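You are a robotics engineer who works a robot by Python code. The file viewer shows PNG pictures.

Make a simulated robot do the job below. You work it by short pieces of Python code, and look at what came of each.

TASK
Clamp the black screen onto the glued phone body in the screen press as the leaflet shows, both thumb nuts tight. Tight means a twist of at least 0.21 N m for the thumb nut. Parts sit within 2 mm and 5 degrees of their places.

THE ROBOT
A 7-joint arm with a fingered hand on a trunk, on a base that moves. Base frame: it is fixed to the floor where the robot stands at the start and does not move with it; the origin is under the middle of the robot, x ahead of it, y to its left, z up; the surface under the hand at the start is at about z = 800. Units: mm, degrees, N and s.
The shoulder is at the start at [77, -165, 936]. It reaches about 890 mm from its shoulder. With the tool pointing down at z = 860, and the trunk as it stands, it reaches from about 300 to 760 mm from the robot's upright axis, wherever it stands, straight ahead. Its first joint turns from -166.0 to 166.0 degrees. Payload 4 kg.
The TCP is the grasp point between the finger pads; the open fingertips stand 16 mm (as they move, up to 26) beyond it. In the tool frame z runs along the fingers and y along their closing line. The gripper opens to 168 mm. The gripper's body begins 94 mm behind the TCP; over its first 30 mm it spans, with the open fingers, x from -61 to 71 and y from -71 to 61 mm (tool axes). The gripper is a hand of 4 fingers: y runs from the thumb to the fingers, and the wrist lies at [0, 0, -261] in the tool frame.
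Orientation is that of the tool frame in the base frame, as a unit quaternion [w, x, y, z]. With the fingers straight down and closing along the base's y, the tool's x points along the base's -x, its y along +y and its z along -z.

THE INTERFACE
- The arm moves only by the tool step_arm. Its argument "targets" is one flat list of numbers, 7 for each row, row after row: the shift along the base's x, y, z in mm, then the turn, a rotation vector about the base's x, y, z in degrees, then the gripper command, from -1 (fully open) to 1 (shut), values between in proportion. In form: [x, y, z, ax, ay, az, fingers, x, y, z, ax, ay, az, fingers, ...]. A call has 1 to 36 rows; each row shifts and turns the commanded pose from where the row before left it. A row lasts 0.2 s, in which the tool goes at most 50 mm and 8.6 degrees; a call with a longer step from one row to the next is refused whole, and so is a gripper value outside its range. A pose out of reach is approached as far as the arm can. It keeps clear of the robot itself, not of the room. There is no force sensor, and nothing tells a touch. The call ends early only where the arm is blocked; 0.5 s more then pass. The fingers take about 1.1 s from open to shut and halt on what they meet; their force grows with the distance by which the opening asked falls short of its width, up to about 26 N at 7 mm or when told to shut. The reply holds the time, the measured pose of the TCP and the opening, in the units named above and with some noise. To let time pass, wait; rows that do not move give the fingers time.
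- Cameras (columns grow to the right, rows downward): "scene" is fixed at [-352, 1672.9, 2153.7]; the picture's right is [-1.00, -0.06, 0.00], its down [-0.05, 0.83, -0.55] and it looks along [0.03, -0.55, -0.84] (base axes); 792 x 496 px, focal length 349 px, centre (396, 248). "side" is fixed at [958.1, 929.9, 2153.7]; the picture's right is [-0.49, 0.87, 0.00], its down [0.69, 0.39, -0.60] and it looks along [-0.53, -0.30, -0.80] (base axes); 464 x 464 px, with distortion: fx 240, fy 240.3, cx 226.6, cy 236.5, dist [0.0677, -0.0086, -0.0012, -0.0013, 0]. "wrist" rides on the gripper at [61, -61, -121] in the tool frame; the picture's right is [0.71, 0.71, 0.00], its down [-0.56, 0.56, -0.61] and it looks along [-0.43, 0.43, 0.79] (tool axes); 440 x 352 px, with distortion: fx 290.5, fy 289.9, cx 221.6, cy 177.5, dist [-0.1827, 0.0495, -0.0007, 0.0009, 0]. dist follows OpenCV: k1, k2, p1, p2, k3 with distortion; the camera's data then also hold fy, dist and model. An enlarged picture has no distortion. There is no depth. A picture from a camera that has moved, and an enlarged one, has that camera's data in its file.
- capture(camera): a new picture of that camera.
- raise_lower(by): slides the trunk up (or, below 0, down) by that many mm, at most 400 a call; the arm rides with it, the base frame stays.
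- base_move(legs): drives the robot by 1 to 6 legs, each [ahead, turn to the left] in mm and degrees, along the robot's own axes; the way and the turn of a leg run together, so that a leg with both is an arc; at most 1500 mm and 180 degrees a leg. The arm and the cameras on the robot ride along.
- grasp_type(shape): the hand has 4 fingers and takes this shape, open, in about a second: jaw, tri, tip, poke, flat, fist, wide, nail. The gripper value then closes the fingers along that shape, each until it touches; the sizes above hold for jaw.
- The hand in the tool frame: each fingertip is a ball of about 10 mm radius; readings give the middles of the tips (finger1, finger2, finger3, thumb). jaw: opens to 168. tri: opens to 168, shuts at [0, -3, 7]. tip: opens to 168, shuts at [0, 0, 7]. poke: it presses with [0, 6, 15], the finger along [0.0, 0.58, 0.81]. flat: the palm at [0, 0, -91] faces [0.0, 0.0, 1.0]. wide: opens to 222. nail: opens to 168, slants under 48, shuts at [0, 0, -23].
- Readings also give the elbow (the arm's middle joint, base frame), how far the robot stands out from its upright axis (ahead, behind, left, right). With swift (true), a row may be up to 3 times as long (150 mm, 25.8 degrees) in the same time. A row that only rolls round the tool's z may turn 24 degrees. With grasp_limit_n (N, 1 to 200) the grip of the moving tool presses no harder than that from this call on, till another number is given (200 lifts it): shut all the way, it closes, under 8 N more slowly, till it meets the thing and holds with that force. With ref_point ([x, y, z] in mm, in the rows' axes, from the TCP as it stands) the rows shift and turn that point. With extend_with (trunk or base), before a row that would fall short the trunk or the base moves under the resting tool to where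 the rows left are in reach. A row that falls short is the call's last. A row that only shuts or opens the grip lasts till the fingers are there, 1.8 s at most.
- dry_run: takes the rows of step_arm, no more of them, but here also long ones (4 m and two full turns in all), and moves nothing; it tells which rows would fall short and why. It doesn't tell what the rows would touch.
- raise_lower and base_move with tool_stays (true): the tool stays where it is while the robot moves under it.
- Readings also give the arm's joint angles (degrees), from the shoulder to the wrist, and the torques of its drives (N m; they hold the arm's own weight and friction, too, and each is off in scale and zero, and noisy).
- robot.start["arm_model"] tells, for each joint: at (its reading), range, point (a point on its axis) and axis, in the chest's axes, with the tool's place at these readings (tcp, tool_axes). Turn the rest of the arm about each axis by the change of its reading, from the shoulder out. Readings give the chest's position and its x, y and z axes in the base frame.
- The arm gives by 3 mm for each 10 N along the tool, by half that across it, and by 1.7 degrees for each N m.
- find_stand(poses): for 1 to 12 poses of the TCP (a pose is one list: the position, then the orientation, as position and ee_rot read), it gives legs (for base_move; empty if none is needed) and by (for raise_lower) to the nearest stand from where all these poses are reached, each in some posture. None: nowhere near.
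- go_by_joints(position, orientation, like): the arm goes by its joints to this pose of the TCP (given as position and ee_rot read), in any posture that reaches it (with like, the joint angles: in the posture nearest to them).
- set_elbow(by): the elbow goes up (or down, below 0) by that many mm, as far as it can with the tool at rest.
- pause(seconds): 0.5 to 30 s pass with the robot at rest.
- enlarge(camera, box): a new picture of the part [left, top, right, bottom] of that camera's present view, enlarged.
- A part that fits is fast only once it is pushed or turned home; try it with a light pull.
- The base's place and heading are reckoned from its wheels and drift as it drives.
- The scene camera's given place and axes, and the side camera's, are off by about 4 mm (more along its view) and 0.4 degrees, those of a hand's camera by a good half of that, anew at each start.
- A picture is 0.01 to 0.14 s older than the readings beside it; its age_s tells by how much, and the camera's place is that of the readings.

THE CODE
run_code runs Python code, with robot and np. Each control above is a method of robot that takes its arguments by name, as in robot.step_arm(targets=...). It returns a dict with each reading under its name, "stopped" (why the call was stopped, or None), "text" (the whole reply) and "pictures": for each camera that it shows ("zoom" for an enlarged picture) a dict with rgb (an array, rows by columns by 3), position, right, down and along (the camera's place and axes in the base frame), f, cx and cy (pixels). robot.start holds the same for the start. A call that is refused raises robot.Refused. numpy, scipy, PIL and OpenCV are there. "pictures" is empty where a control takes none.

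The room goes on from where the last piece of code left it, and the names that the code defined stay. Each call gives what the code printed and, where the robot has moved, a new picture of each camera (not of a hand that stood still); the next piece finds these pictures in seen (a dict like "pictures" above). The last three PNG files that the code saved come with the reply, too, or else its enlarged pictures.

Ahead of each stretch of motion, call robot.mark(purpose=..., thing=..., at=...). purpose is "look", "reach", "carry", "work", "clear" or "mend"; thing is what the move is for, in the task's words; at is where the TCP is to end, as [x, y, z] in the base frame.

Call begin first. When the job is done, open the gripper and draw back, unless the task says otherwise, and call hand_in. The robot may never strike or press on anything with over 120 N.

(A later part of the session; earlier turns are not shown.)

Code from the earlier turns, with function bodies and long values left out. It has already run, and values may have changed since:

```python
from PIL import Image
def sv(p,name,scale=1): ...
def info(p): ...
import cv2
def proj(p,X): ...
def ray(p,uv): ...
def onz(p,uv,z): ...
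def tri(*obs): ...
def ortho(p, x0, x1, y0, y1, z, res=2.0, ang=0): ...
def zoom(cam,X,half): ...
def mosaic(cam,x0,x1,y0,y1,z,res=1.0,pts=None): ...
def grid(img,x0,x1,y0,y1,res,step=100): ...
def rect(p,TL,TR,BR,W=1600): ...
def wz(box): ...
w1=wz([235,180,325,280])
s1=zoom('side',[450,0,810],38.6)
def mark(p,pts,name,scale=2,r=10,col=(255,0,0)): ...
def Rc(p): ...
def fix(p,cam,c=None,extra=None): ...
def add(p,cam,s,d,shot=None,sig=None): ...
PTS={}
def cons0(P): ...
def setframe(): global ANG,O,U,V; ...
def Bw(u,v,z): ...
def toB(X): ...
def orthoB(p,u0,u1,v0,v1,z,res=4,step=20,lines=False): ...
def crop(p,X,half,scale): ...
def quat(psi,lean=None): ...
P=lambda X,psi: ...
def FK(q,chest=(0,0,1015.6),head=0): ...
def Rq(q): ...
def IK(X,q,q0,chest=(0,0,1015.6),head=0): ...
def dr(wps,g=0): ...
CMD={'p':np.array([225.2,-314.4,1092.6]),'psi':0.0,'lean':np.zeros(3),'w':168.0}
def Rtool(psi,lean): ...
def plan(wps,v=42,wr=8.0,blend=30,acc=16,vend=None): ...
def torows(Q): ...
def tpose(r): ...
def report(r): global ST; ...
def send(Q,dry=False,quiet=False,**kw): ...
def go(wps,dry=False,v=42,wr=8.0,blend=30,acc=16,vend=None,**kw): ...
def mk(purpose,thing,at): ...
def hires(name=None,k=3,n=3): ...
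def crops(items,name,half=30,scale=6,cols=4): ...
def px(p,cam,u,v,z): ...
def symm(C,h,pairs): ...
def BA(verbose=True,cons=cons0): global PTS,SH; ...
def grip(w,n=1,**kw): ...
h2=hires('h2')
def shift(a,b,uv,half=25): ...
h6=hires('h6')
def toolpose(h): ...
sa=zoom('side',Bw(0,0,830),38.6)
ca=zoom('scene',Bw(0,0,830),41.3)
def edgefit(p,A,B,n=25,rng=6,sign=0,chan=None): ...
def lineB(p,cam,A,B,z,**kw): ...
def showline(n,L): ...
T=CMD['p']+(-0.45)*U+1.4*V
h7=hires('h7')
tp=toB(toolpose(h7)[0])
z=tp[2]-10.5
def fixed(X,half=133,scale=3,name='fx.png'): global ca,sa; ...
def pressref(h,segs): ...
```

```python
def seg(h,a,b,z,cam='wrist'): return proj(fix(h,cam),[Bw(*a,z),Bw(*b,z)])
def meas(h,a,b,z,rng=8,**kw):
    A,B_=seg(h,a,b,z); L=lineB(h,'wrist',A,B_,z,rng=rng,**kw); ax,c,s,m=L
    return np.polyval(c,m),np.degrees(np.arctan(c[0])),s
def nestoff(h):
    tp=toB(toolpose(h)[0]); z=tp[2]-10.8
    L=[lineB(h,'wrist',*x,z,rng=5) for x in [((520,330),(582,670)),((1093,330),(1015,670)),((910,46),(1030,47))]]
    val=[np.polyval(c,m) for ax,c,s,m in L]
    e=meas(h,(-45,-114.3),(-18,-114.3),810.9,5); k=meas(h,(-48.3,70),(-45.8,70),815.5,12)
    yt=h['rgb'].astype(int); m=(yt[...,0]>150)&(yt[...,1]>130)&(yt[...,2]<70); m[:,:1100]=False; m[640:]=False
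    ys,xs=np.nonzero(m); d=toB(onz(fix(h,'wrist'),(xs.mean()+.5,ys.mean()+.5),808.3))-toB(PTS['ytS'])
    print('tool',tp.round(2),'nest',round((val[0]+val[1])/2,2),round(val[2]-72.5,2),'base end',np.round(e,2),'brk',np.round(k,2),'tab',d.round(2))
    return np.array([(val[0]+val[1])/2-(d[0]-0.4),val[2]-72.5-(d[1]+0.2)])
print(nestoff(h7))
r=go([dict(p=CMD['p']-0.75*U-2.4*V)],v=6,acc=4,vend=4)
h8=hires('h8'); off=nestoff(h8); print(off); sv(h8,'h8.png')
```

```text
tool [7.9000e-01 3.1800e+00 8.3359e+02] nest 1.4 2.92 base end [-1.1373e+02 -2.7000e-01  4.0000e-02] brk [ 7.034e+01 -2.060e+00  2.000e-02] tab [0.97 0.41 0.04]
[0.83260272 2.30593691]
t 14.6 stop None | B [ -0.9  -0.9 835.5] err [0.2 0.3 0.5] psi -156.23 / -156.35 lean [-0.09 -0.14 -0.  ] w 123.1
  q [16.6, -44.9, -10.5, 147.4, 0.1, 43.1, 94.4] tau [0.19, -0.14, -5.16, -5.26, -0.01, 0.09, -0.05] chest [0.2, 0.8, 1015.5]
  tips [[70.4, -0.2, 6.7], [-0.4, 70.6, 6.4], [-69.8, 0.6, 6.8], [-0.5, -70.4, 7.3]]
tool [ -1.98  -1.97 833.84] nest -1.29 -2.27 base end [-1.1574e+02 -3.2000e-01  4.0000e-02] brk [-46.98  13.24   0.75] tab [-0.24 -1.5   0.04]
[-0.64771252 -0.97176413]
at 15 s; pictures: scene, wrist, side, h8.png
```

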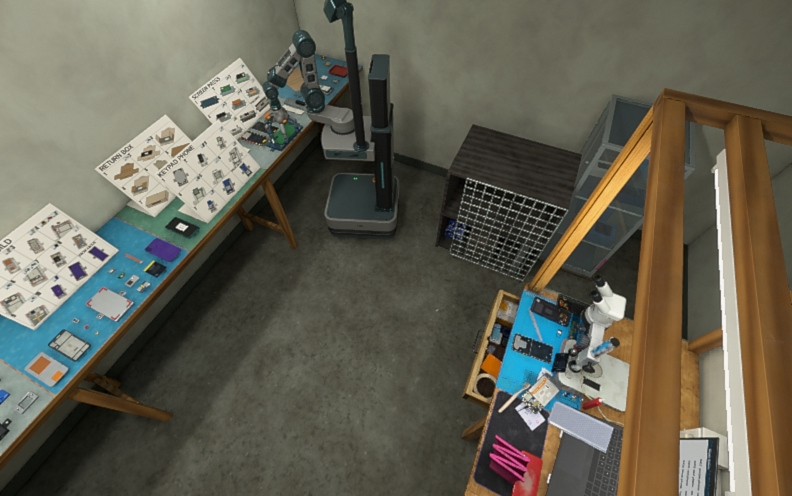

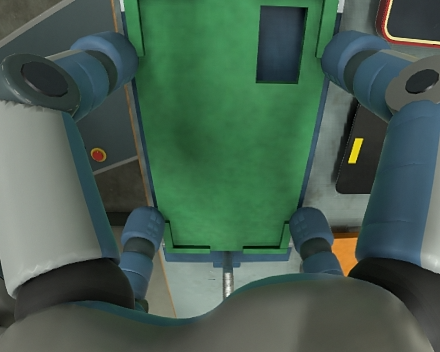

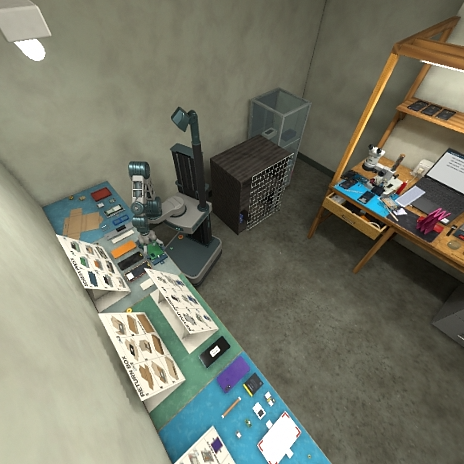

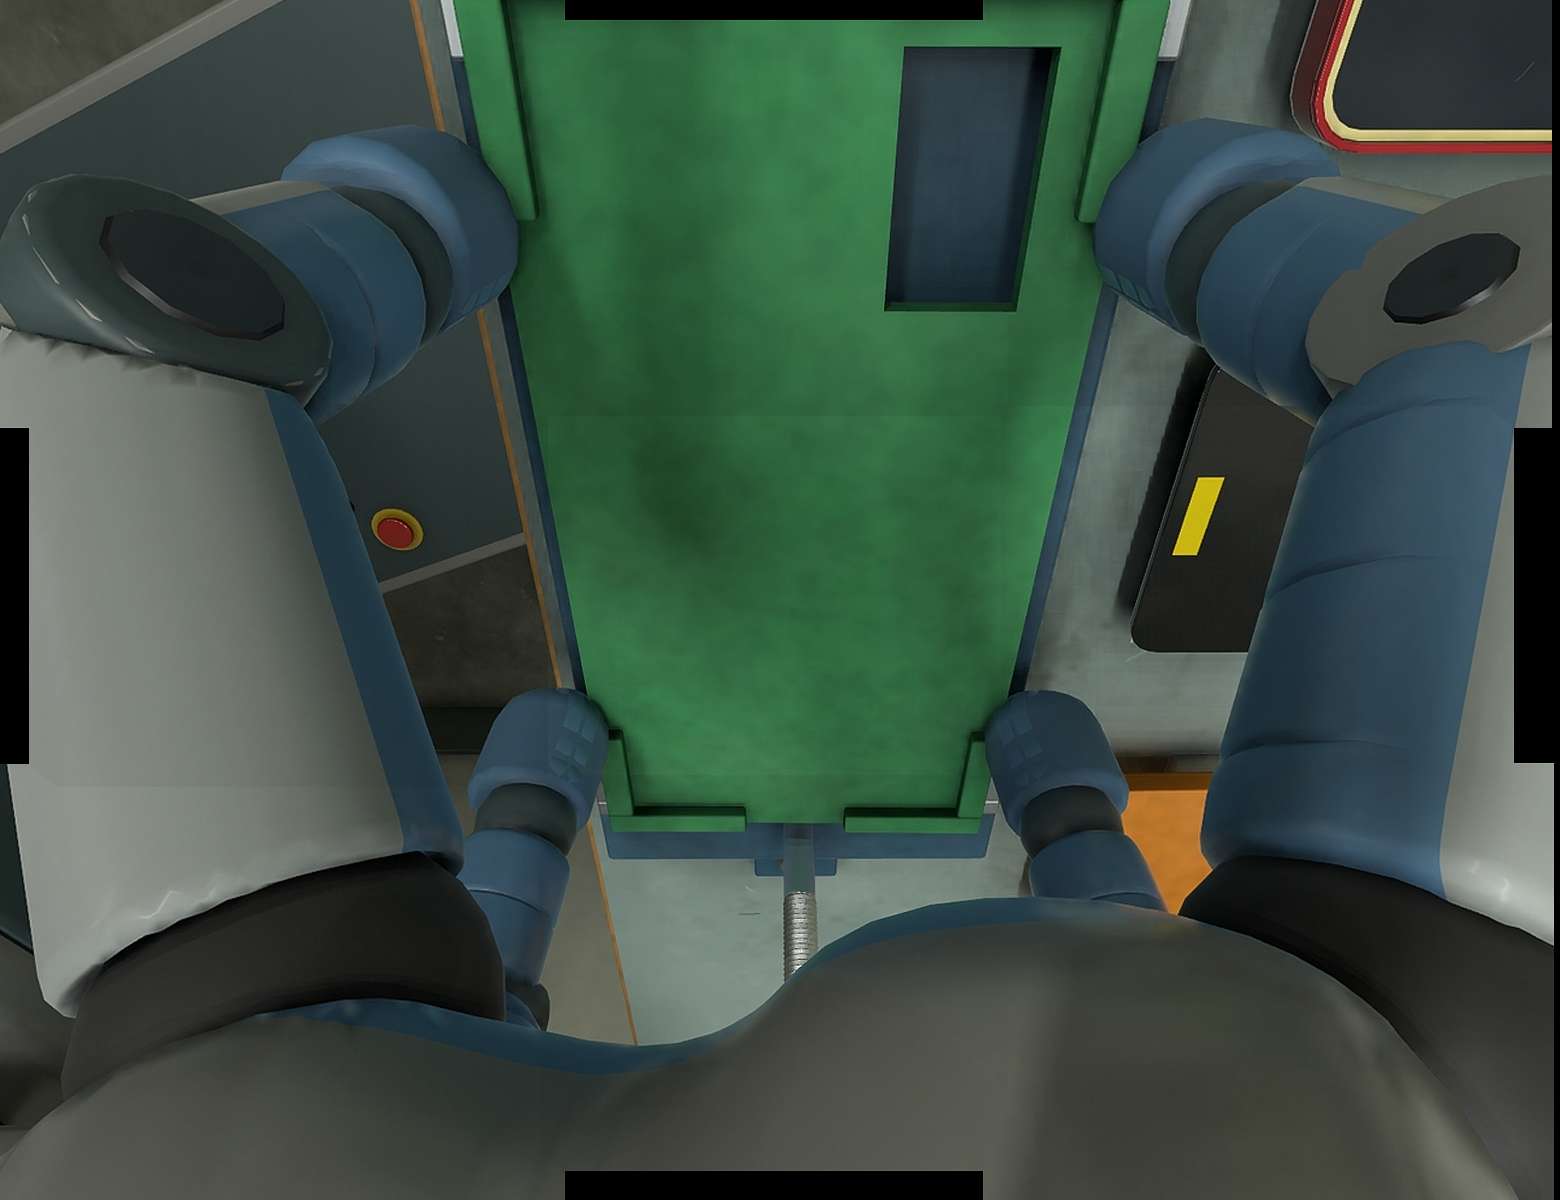

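```python
r=go([dict(p=CMD['p']+0.2*U+0.3*V+[0,0,-7])],v=4,acc=3,vend=2.5)
h9=hires('h9'); off=nestoff(h9); print(off); sv(h9,'h9.png')
for uv in [(735,812),(855,812),(1050,60),(1010,310)]: print(uv,shift(h8,h9,uv,14))
fixed(Bw(0,0,820))
```

```text
t 15.7 stop None | B [-1.200e+00  2.000e-01  8.308e+02] err [-0.2  1.2  2.8] psi -156.35 / -156.35 lean [-0.05  0.22  0.  ] w 124.2
  q [20.3, -50.5, -7.5, 145.7, 0.0, 42.0, 96.4] tau [-0.29, 0.14, -4.25, -3.92, -0.31, -0.12, -0.06] chest [0.1, 0.7, 1016.0]
  tips [[70.4, -0.2, 6.7], [-0.4, 70.6, 6.4], [-69.8, 0.6, 6.8], [-0.5, -70.4, 7.3]]
tool [-2.2000e+00  7.5000e-01  8.2972e+02] nest -1.59 0.47 base end [-113.85    0.      0.  ] brk [ 70.3  -29.84   0.27] tab [-0.67  0.77  0.04]
[-0.52445865 -0.50147914]
(735, 812) [0.56 2.91]
(855, 812) [0.85 2.11]
(1050, 60) [-0.13 -0.84]
(1010, 310) [-0.01 -0.74]
at 16 s; pictures: scene, wrist, side, h9.png, fx.png
```

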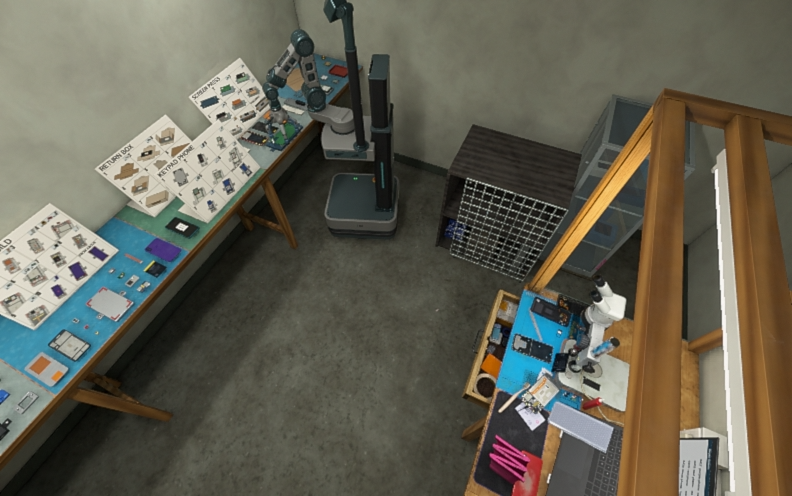

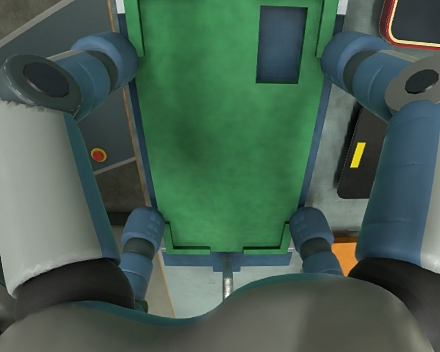

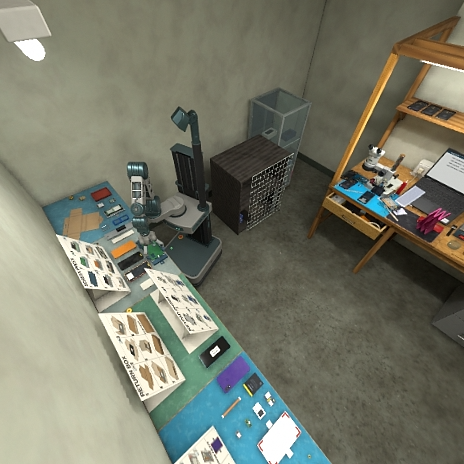

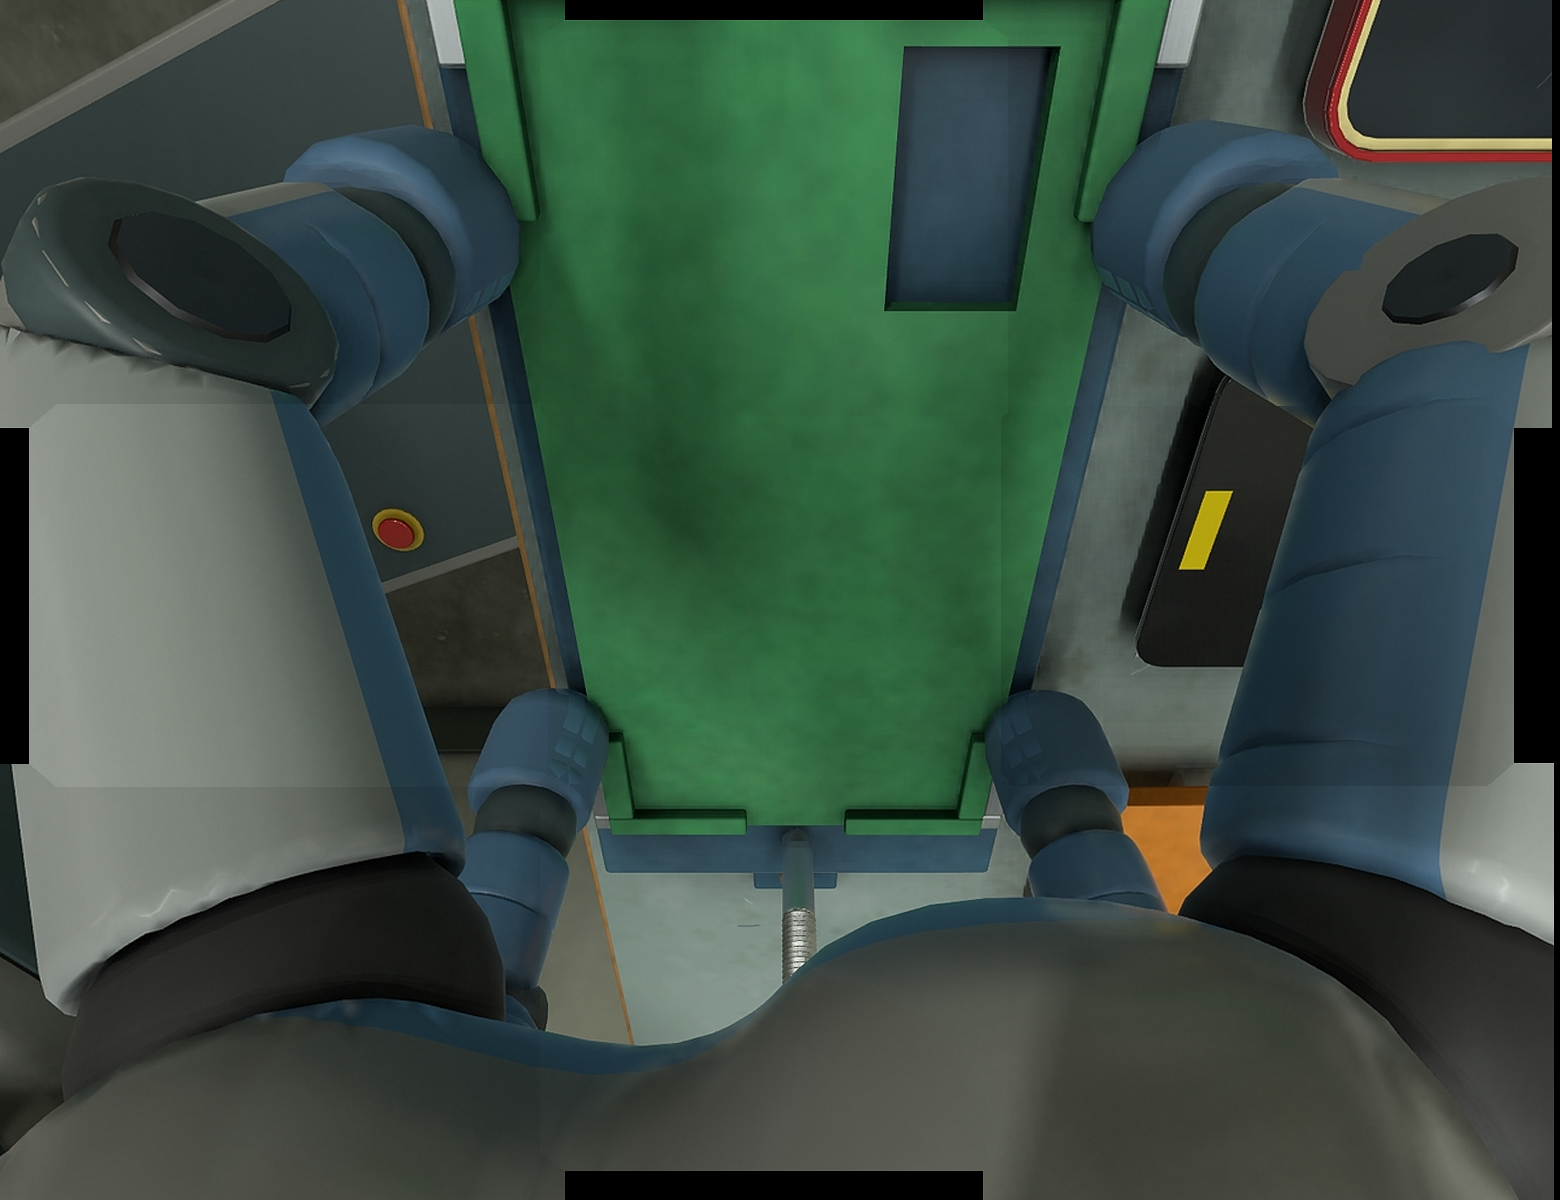

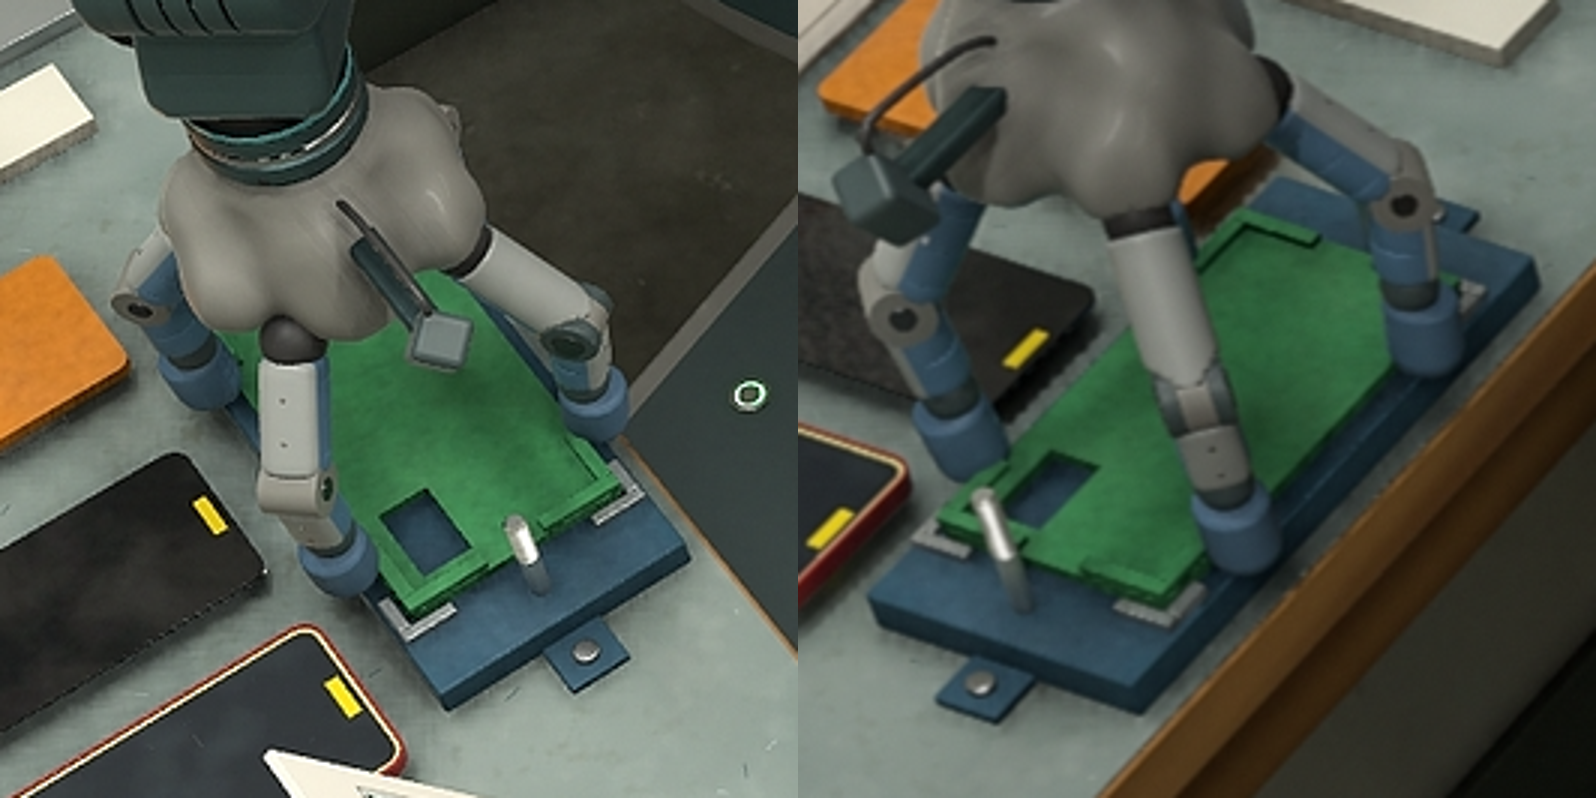

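```python
def pair(z,u0=-70,u1=70,v0=-130,v1=130,res=6,name='pr.png'):
    a=orthoB(fix(sa,'side'),u0,u1,v0,v1,z,res,10); b=orthoB(fix(ca,'scene'),u0,u1,v0,v1,z,res,10)
    o=Image.new('RGB',(a.width,a.height*2)); o.paste(a,(0,0)); o.paste(b,(0,a.height)); o.save(name)
pair(818.6,-60,60,-120,120)
z1=wz([160,225,215,269]); z2=wz([262,225,317,269])
o=Image.new('RGB',(1760,704)); o.paste(Image.fromarray(z1['rgb']).resize((880,704),Image.LANCZOS),(0,0)); o.paste(Image.fromarray(z2['rgb']).resize((880,704),Image.LANCZOS),(880,0)); o.save('cz.png')
```

```text
at 16 s; pictures: pr.png, cz.png
```

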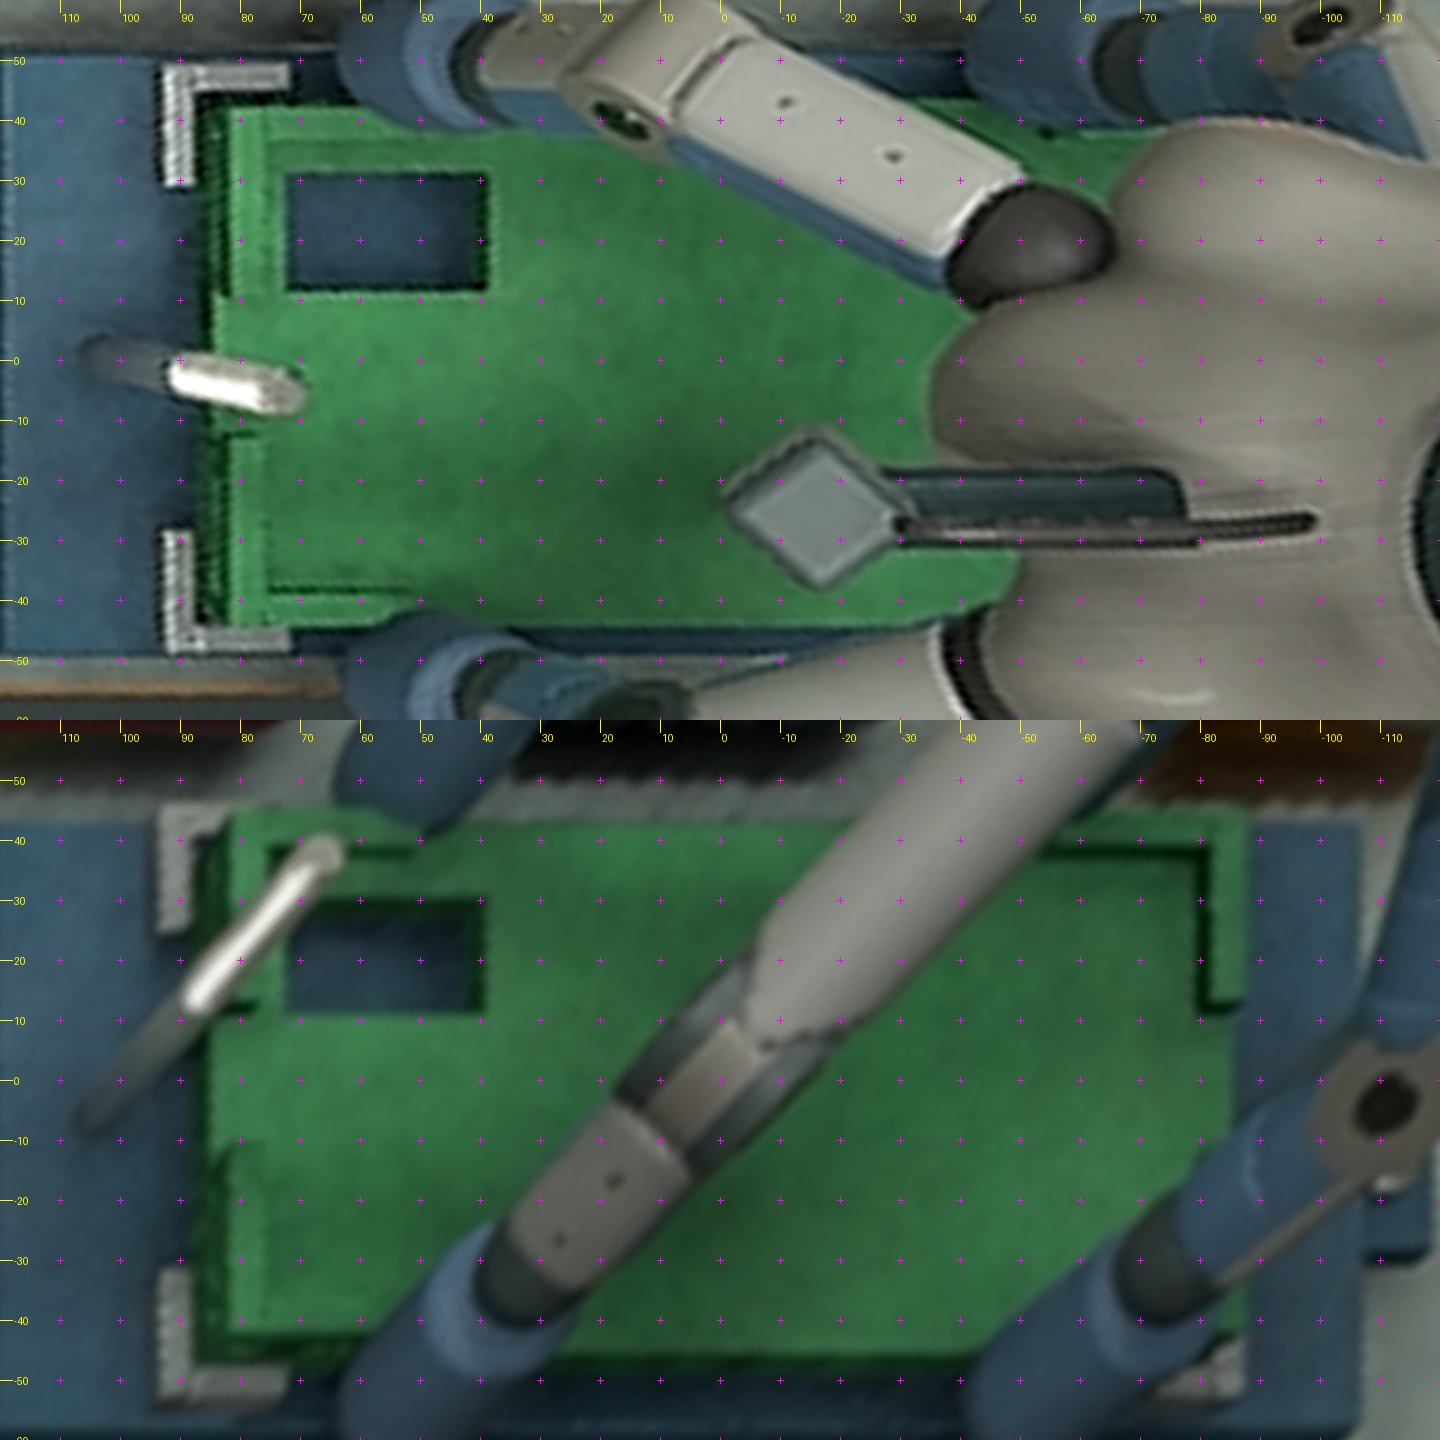

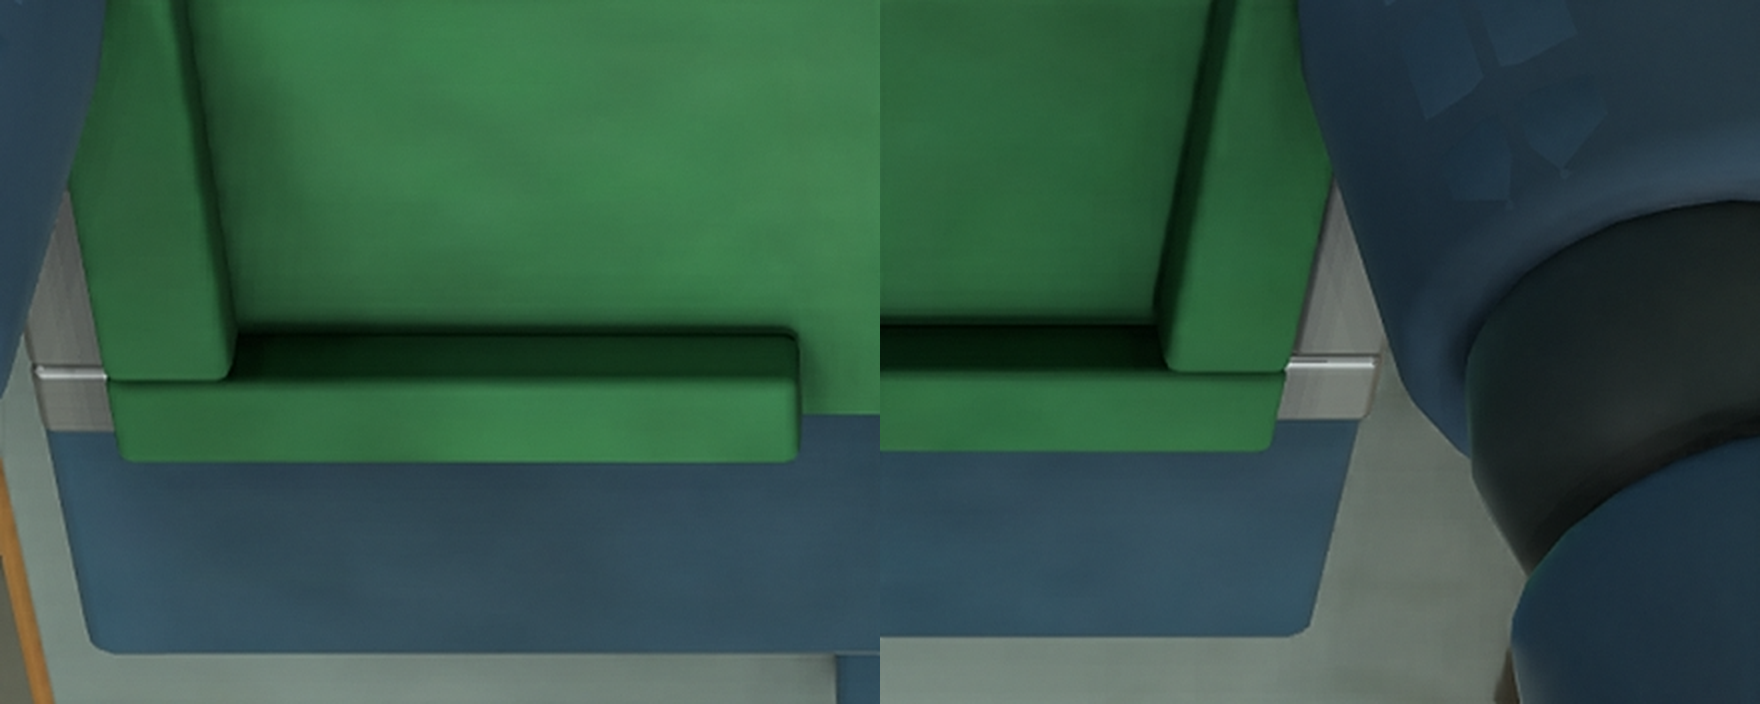

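```python
mk('clear','green nest',CMD['p']+[0,0,60])
r=grip(136)
h10=hires('h10'); sv(h10,'h10.png')
fixed(Bw(0,0,820)); pair(816,-60,60,-120,120)
```

```text
t 17.0 stop None | B [-1.5e+00 -8.0e-01  8.3e+02] err [-0.6  0.2  2. ] psi -156.23 / -156.35 lean [-0.09 -0.14 -0.  ] w 137.2
  q [20.3, -50.5, -7.5, 146.1, 0.2, 41.3, 96.4] tau [-0.27, -0.08, -5.05, -4.52, -0.04, 0.13, -0.01] chest [0.2, 0.8, 1015.9]
  tips [[76.8, 0.5, 6.8], [0.2, 77.0, 7.3], [-75.4, 0.2, 6.9], [0.2, -76.4, 7.0]]
at 17 s; pictures: scene, wrist, side, h10.png, fx.png, pr.png
```

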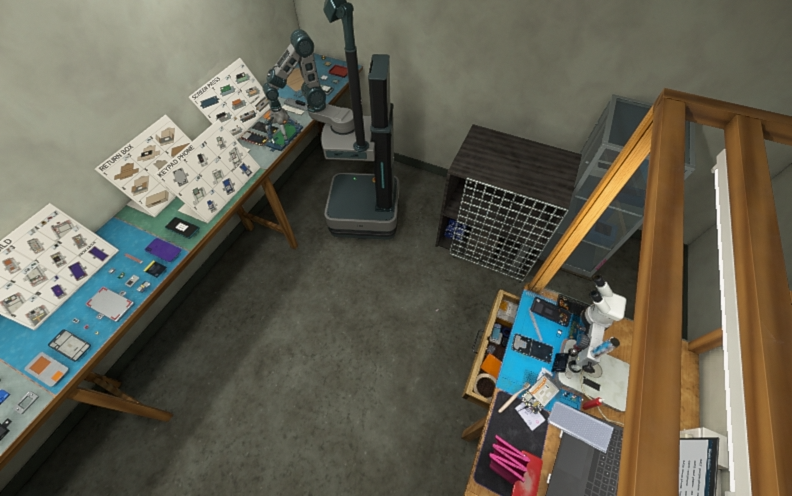

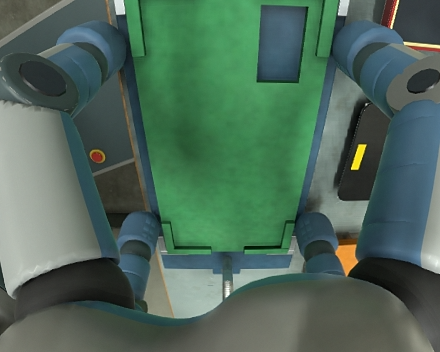

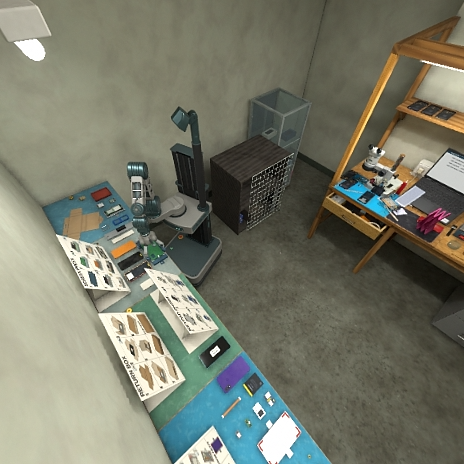

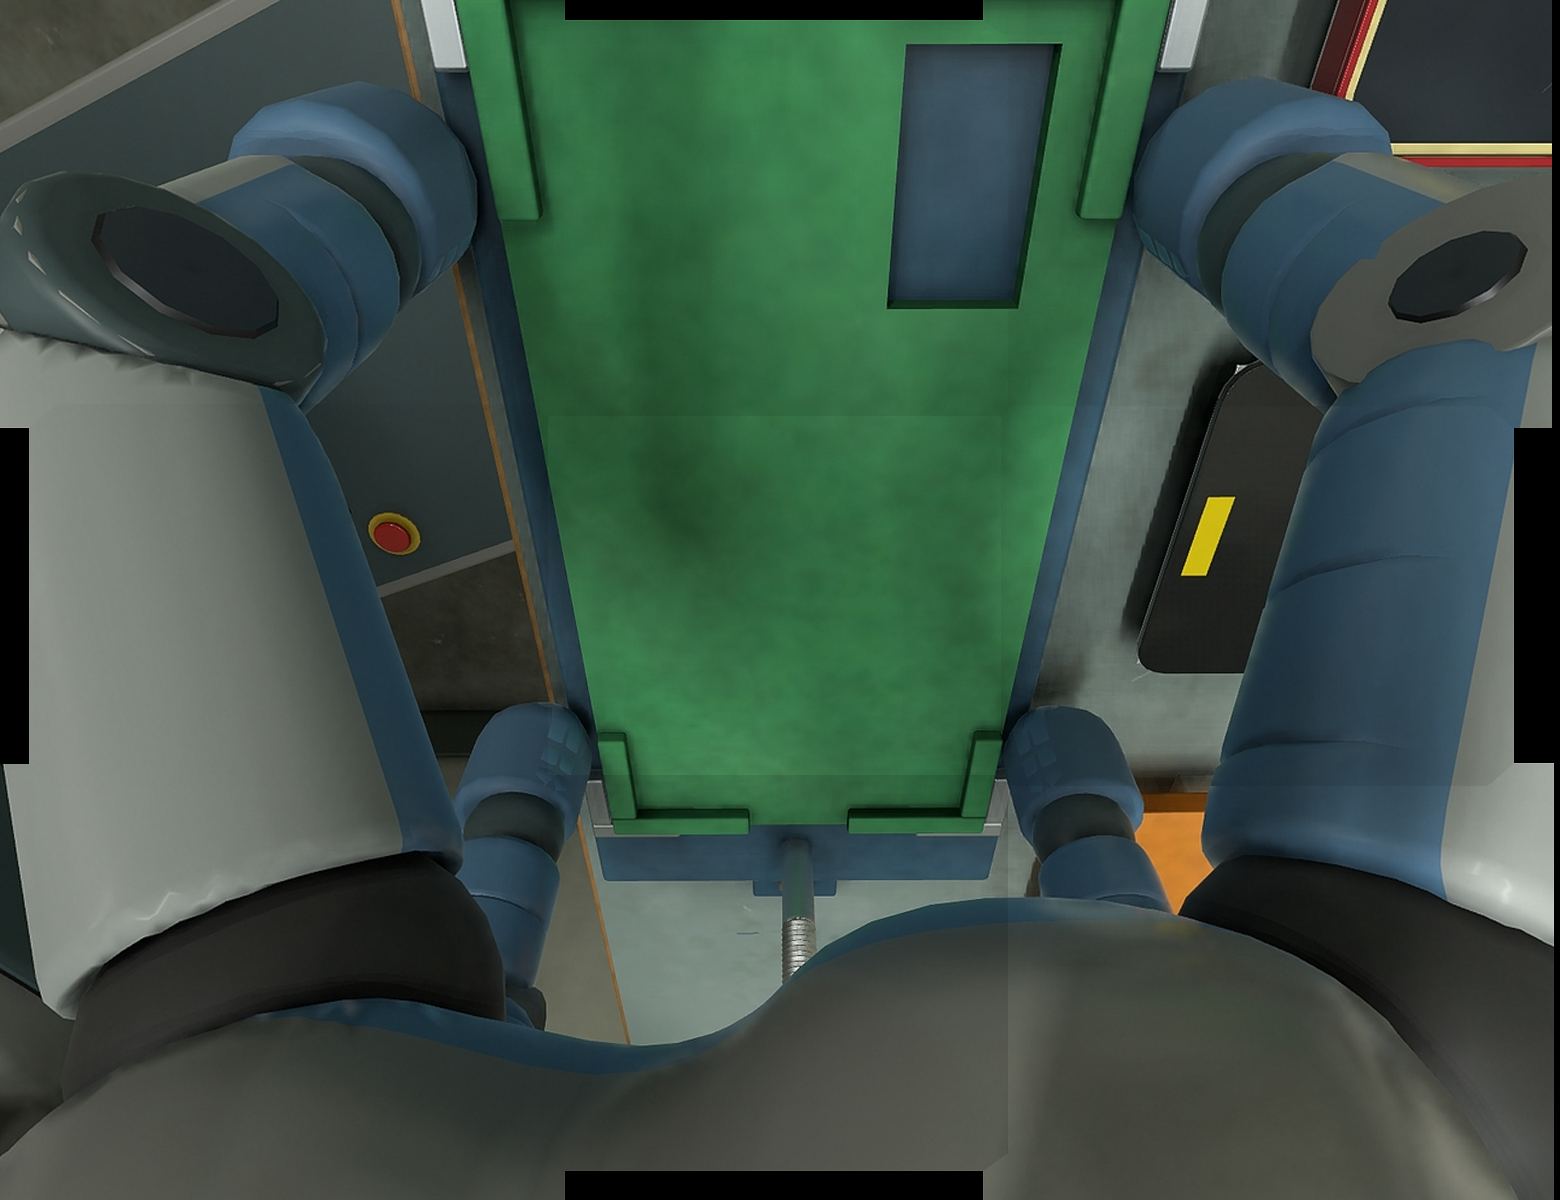

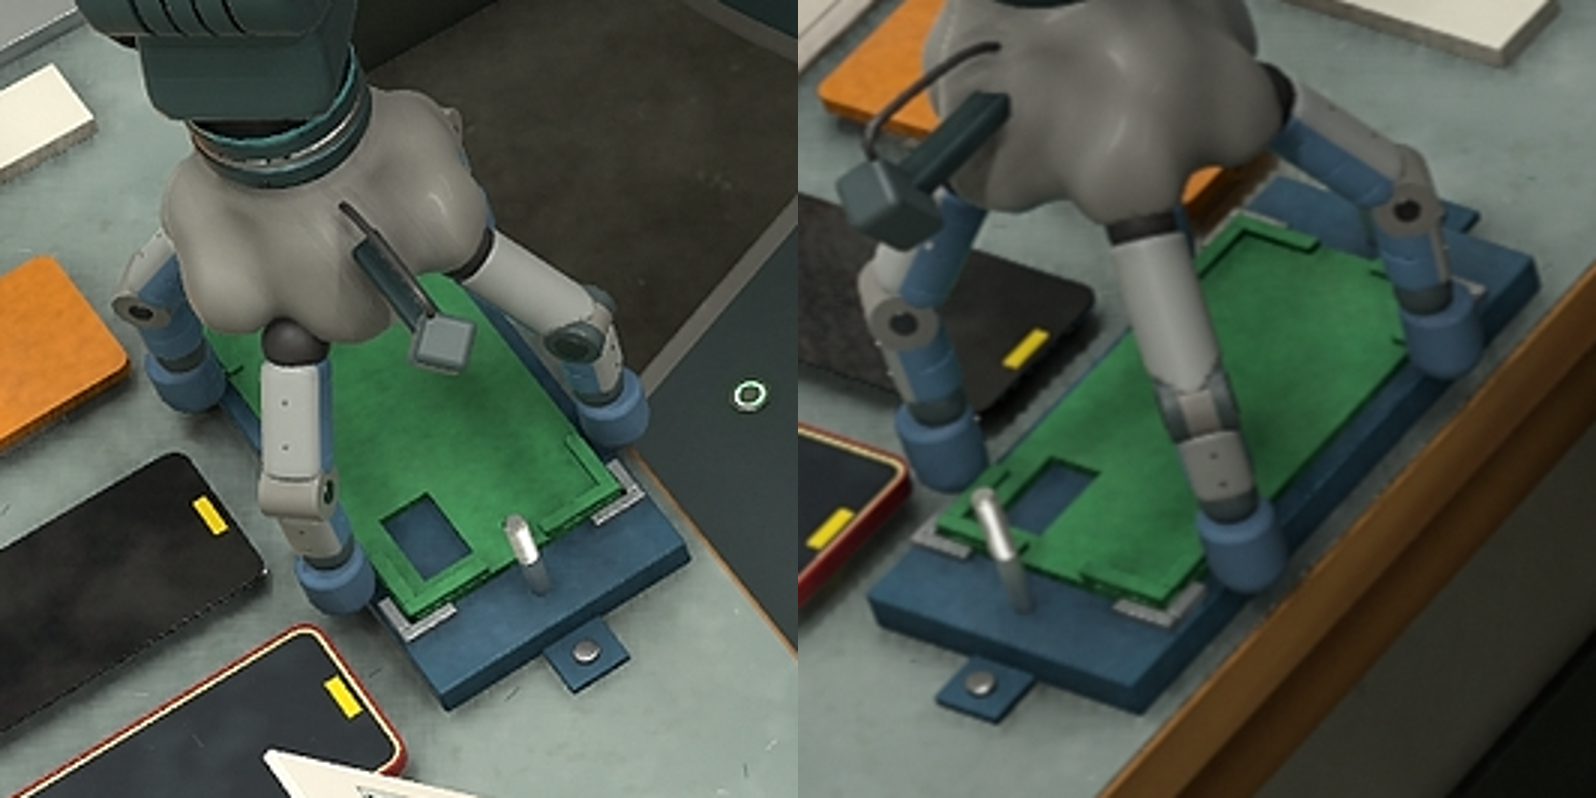

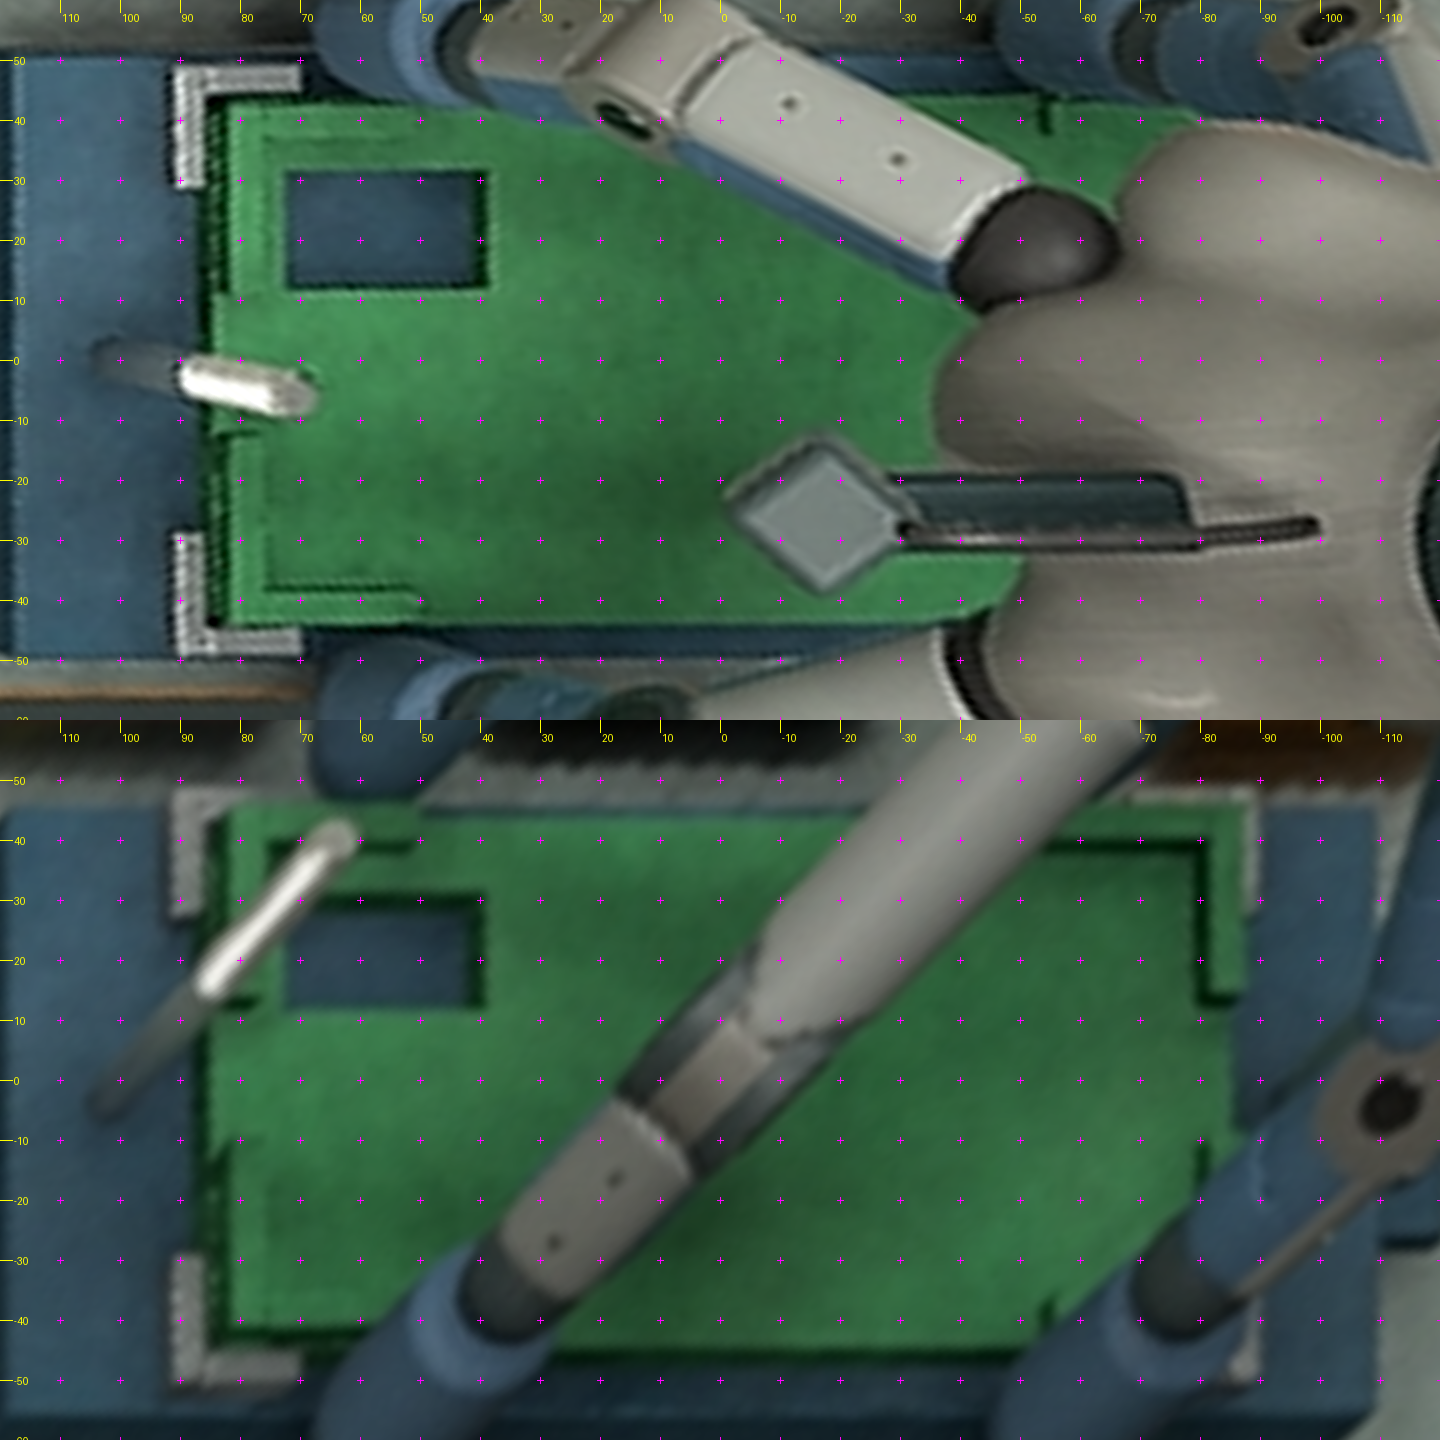

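```python
PICK=ANG-45; PLACE=PICK-90
H=Bw(147.8,94.8,846)
mk('clear','green nest',Bw(0,0,886))
wps=[dict(p=Bw(0,0,888),blend=16),dict(p=Bw(135,86,884),psi=PICK,w=124,blend=30),dict(p=H)]
Q=plan(wps,v=40,acc=12,vend=9); print(np.round([np.r_[toB(q[:3]),q[3],q[7]] for q in Q],0))
mk('reach','phone body',H)
r=send(Q)
h11=hires('h11'); sv(h11,'h11.png')
orthoB(fix(h11,'wrist'),60,240,20,170,813.4,6,10).save('o1.png')
```

```text
[[  -1.   -1.  828. -156.  136.]
 [  -1.   -1.  840. -156.  136.]
 [  -0.   -0.  864. -156.  136.]
 [   7.    4.  886. -152.  135.]
 [  19.   12.  887. -144.  134.]
 [  31.   20.  887. -136.  133.]
 [  43.   27.  887. -128.  132.]
 [  54.   35.  886. -120.  131.]
 [  66.   42.  886. -112.  130.]
 [  78.   50.  886. -104.  129.]
 [  90.   57.  885.  -96.  128.]
 [ 102.   65.  885.  -88.  127.]
 [ 114.   73.  884.  -81.  126.]
 [ 127.   81.  881.  -73.  125.]
 [ 139.   89.  870.  -67.  124.]
 [ 145.   93.  854.  -66.  124.]
 [ 148.   95.  846.  -66.  124.]]
t 20.7 stop None | B [148.1  94.5 846.5] err [ 0.3 -0.3  0.5] psi -66.08 / -66.34 lean [ 0.03 -0.16 -0.  ] w 126.2
  q [26.5, -50.0, 25.3, 98.7, 0.1, 55.9, -0.4] tau [0.3, -0.58, -13.52, -5.64, 0.13, 0.02, 0.03] chest [0.2, 0.8, 1015.9]
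  tips [[71.6, -0.1, 6.9], [-0.1, 71.2, 6.8], [-71.2, 0.3, 7.3], [0.7, -71.4, 7.7]]
at 21 s; pictures: scene, wrist, side, h11.png, o1.png
```

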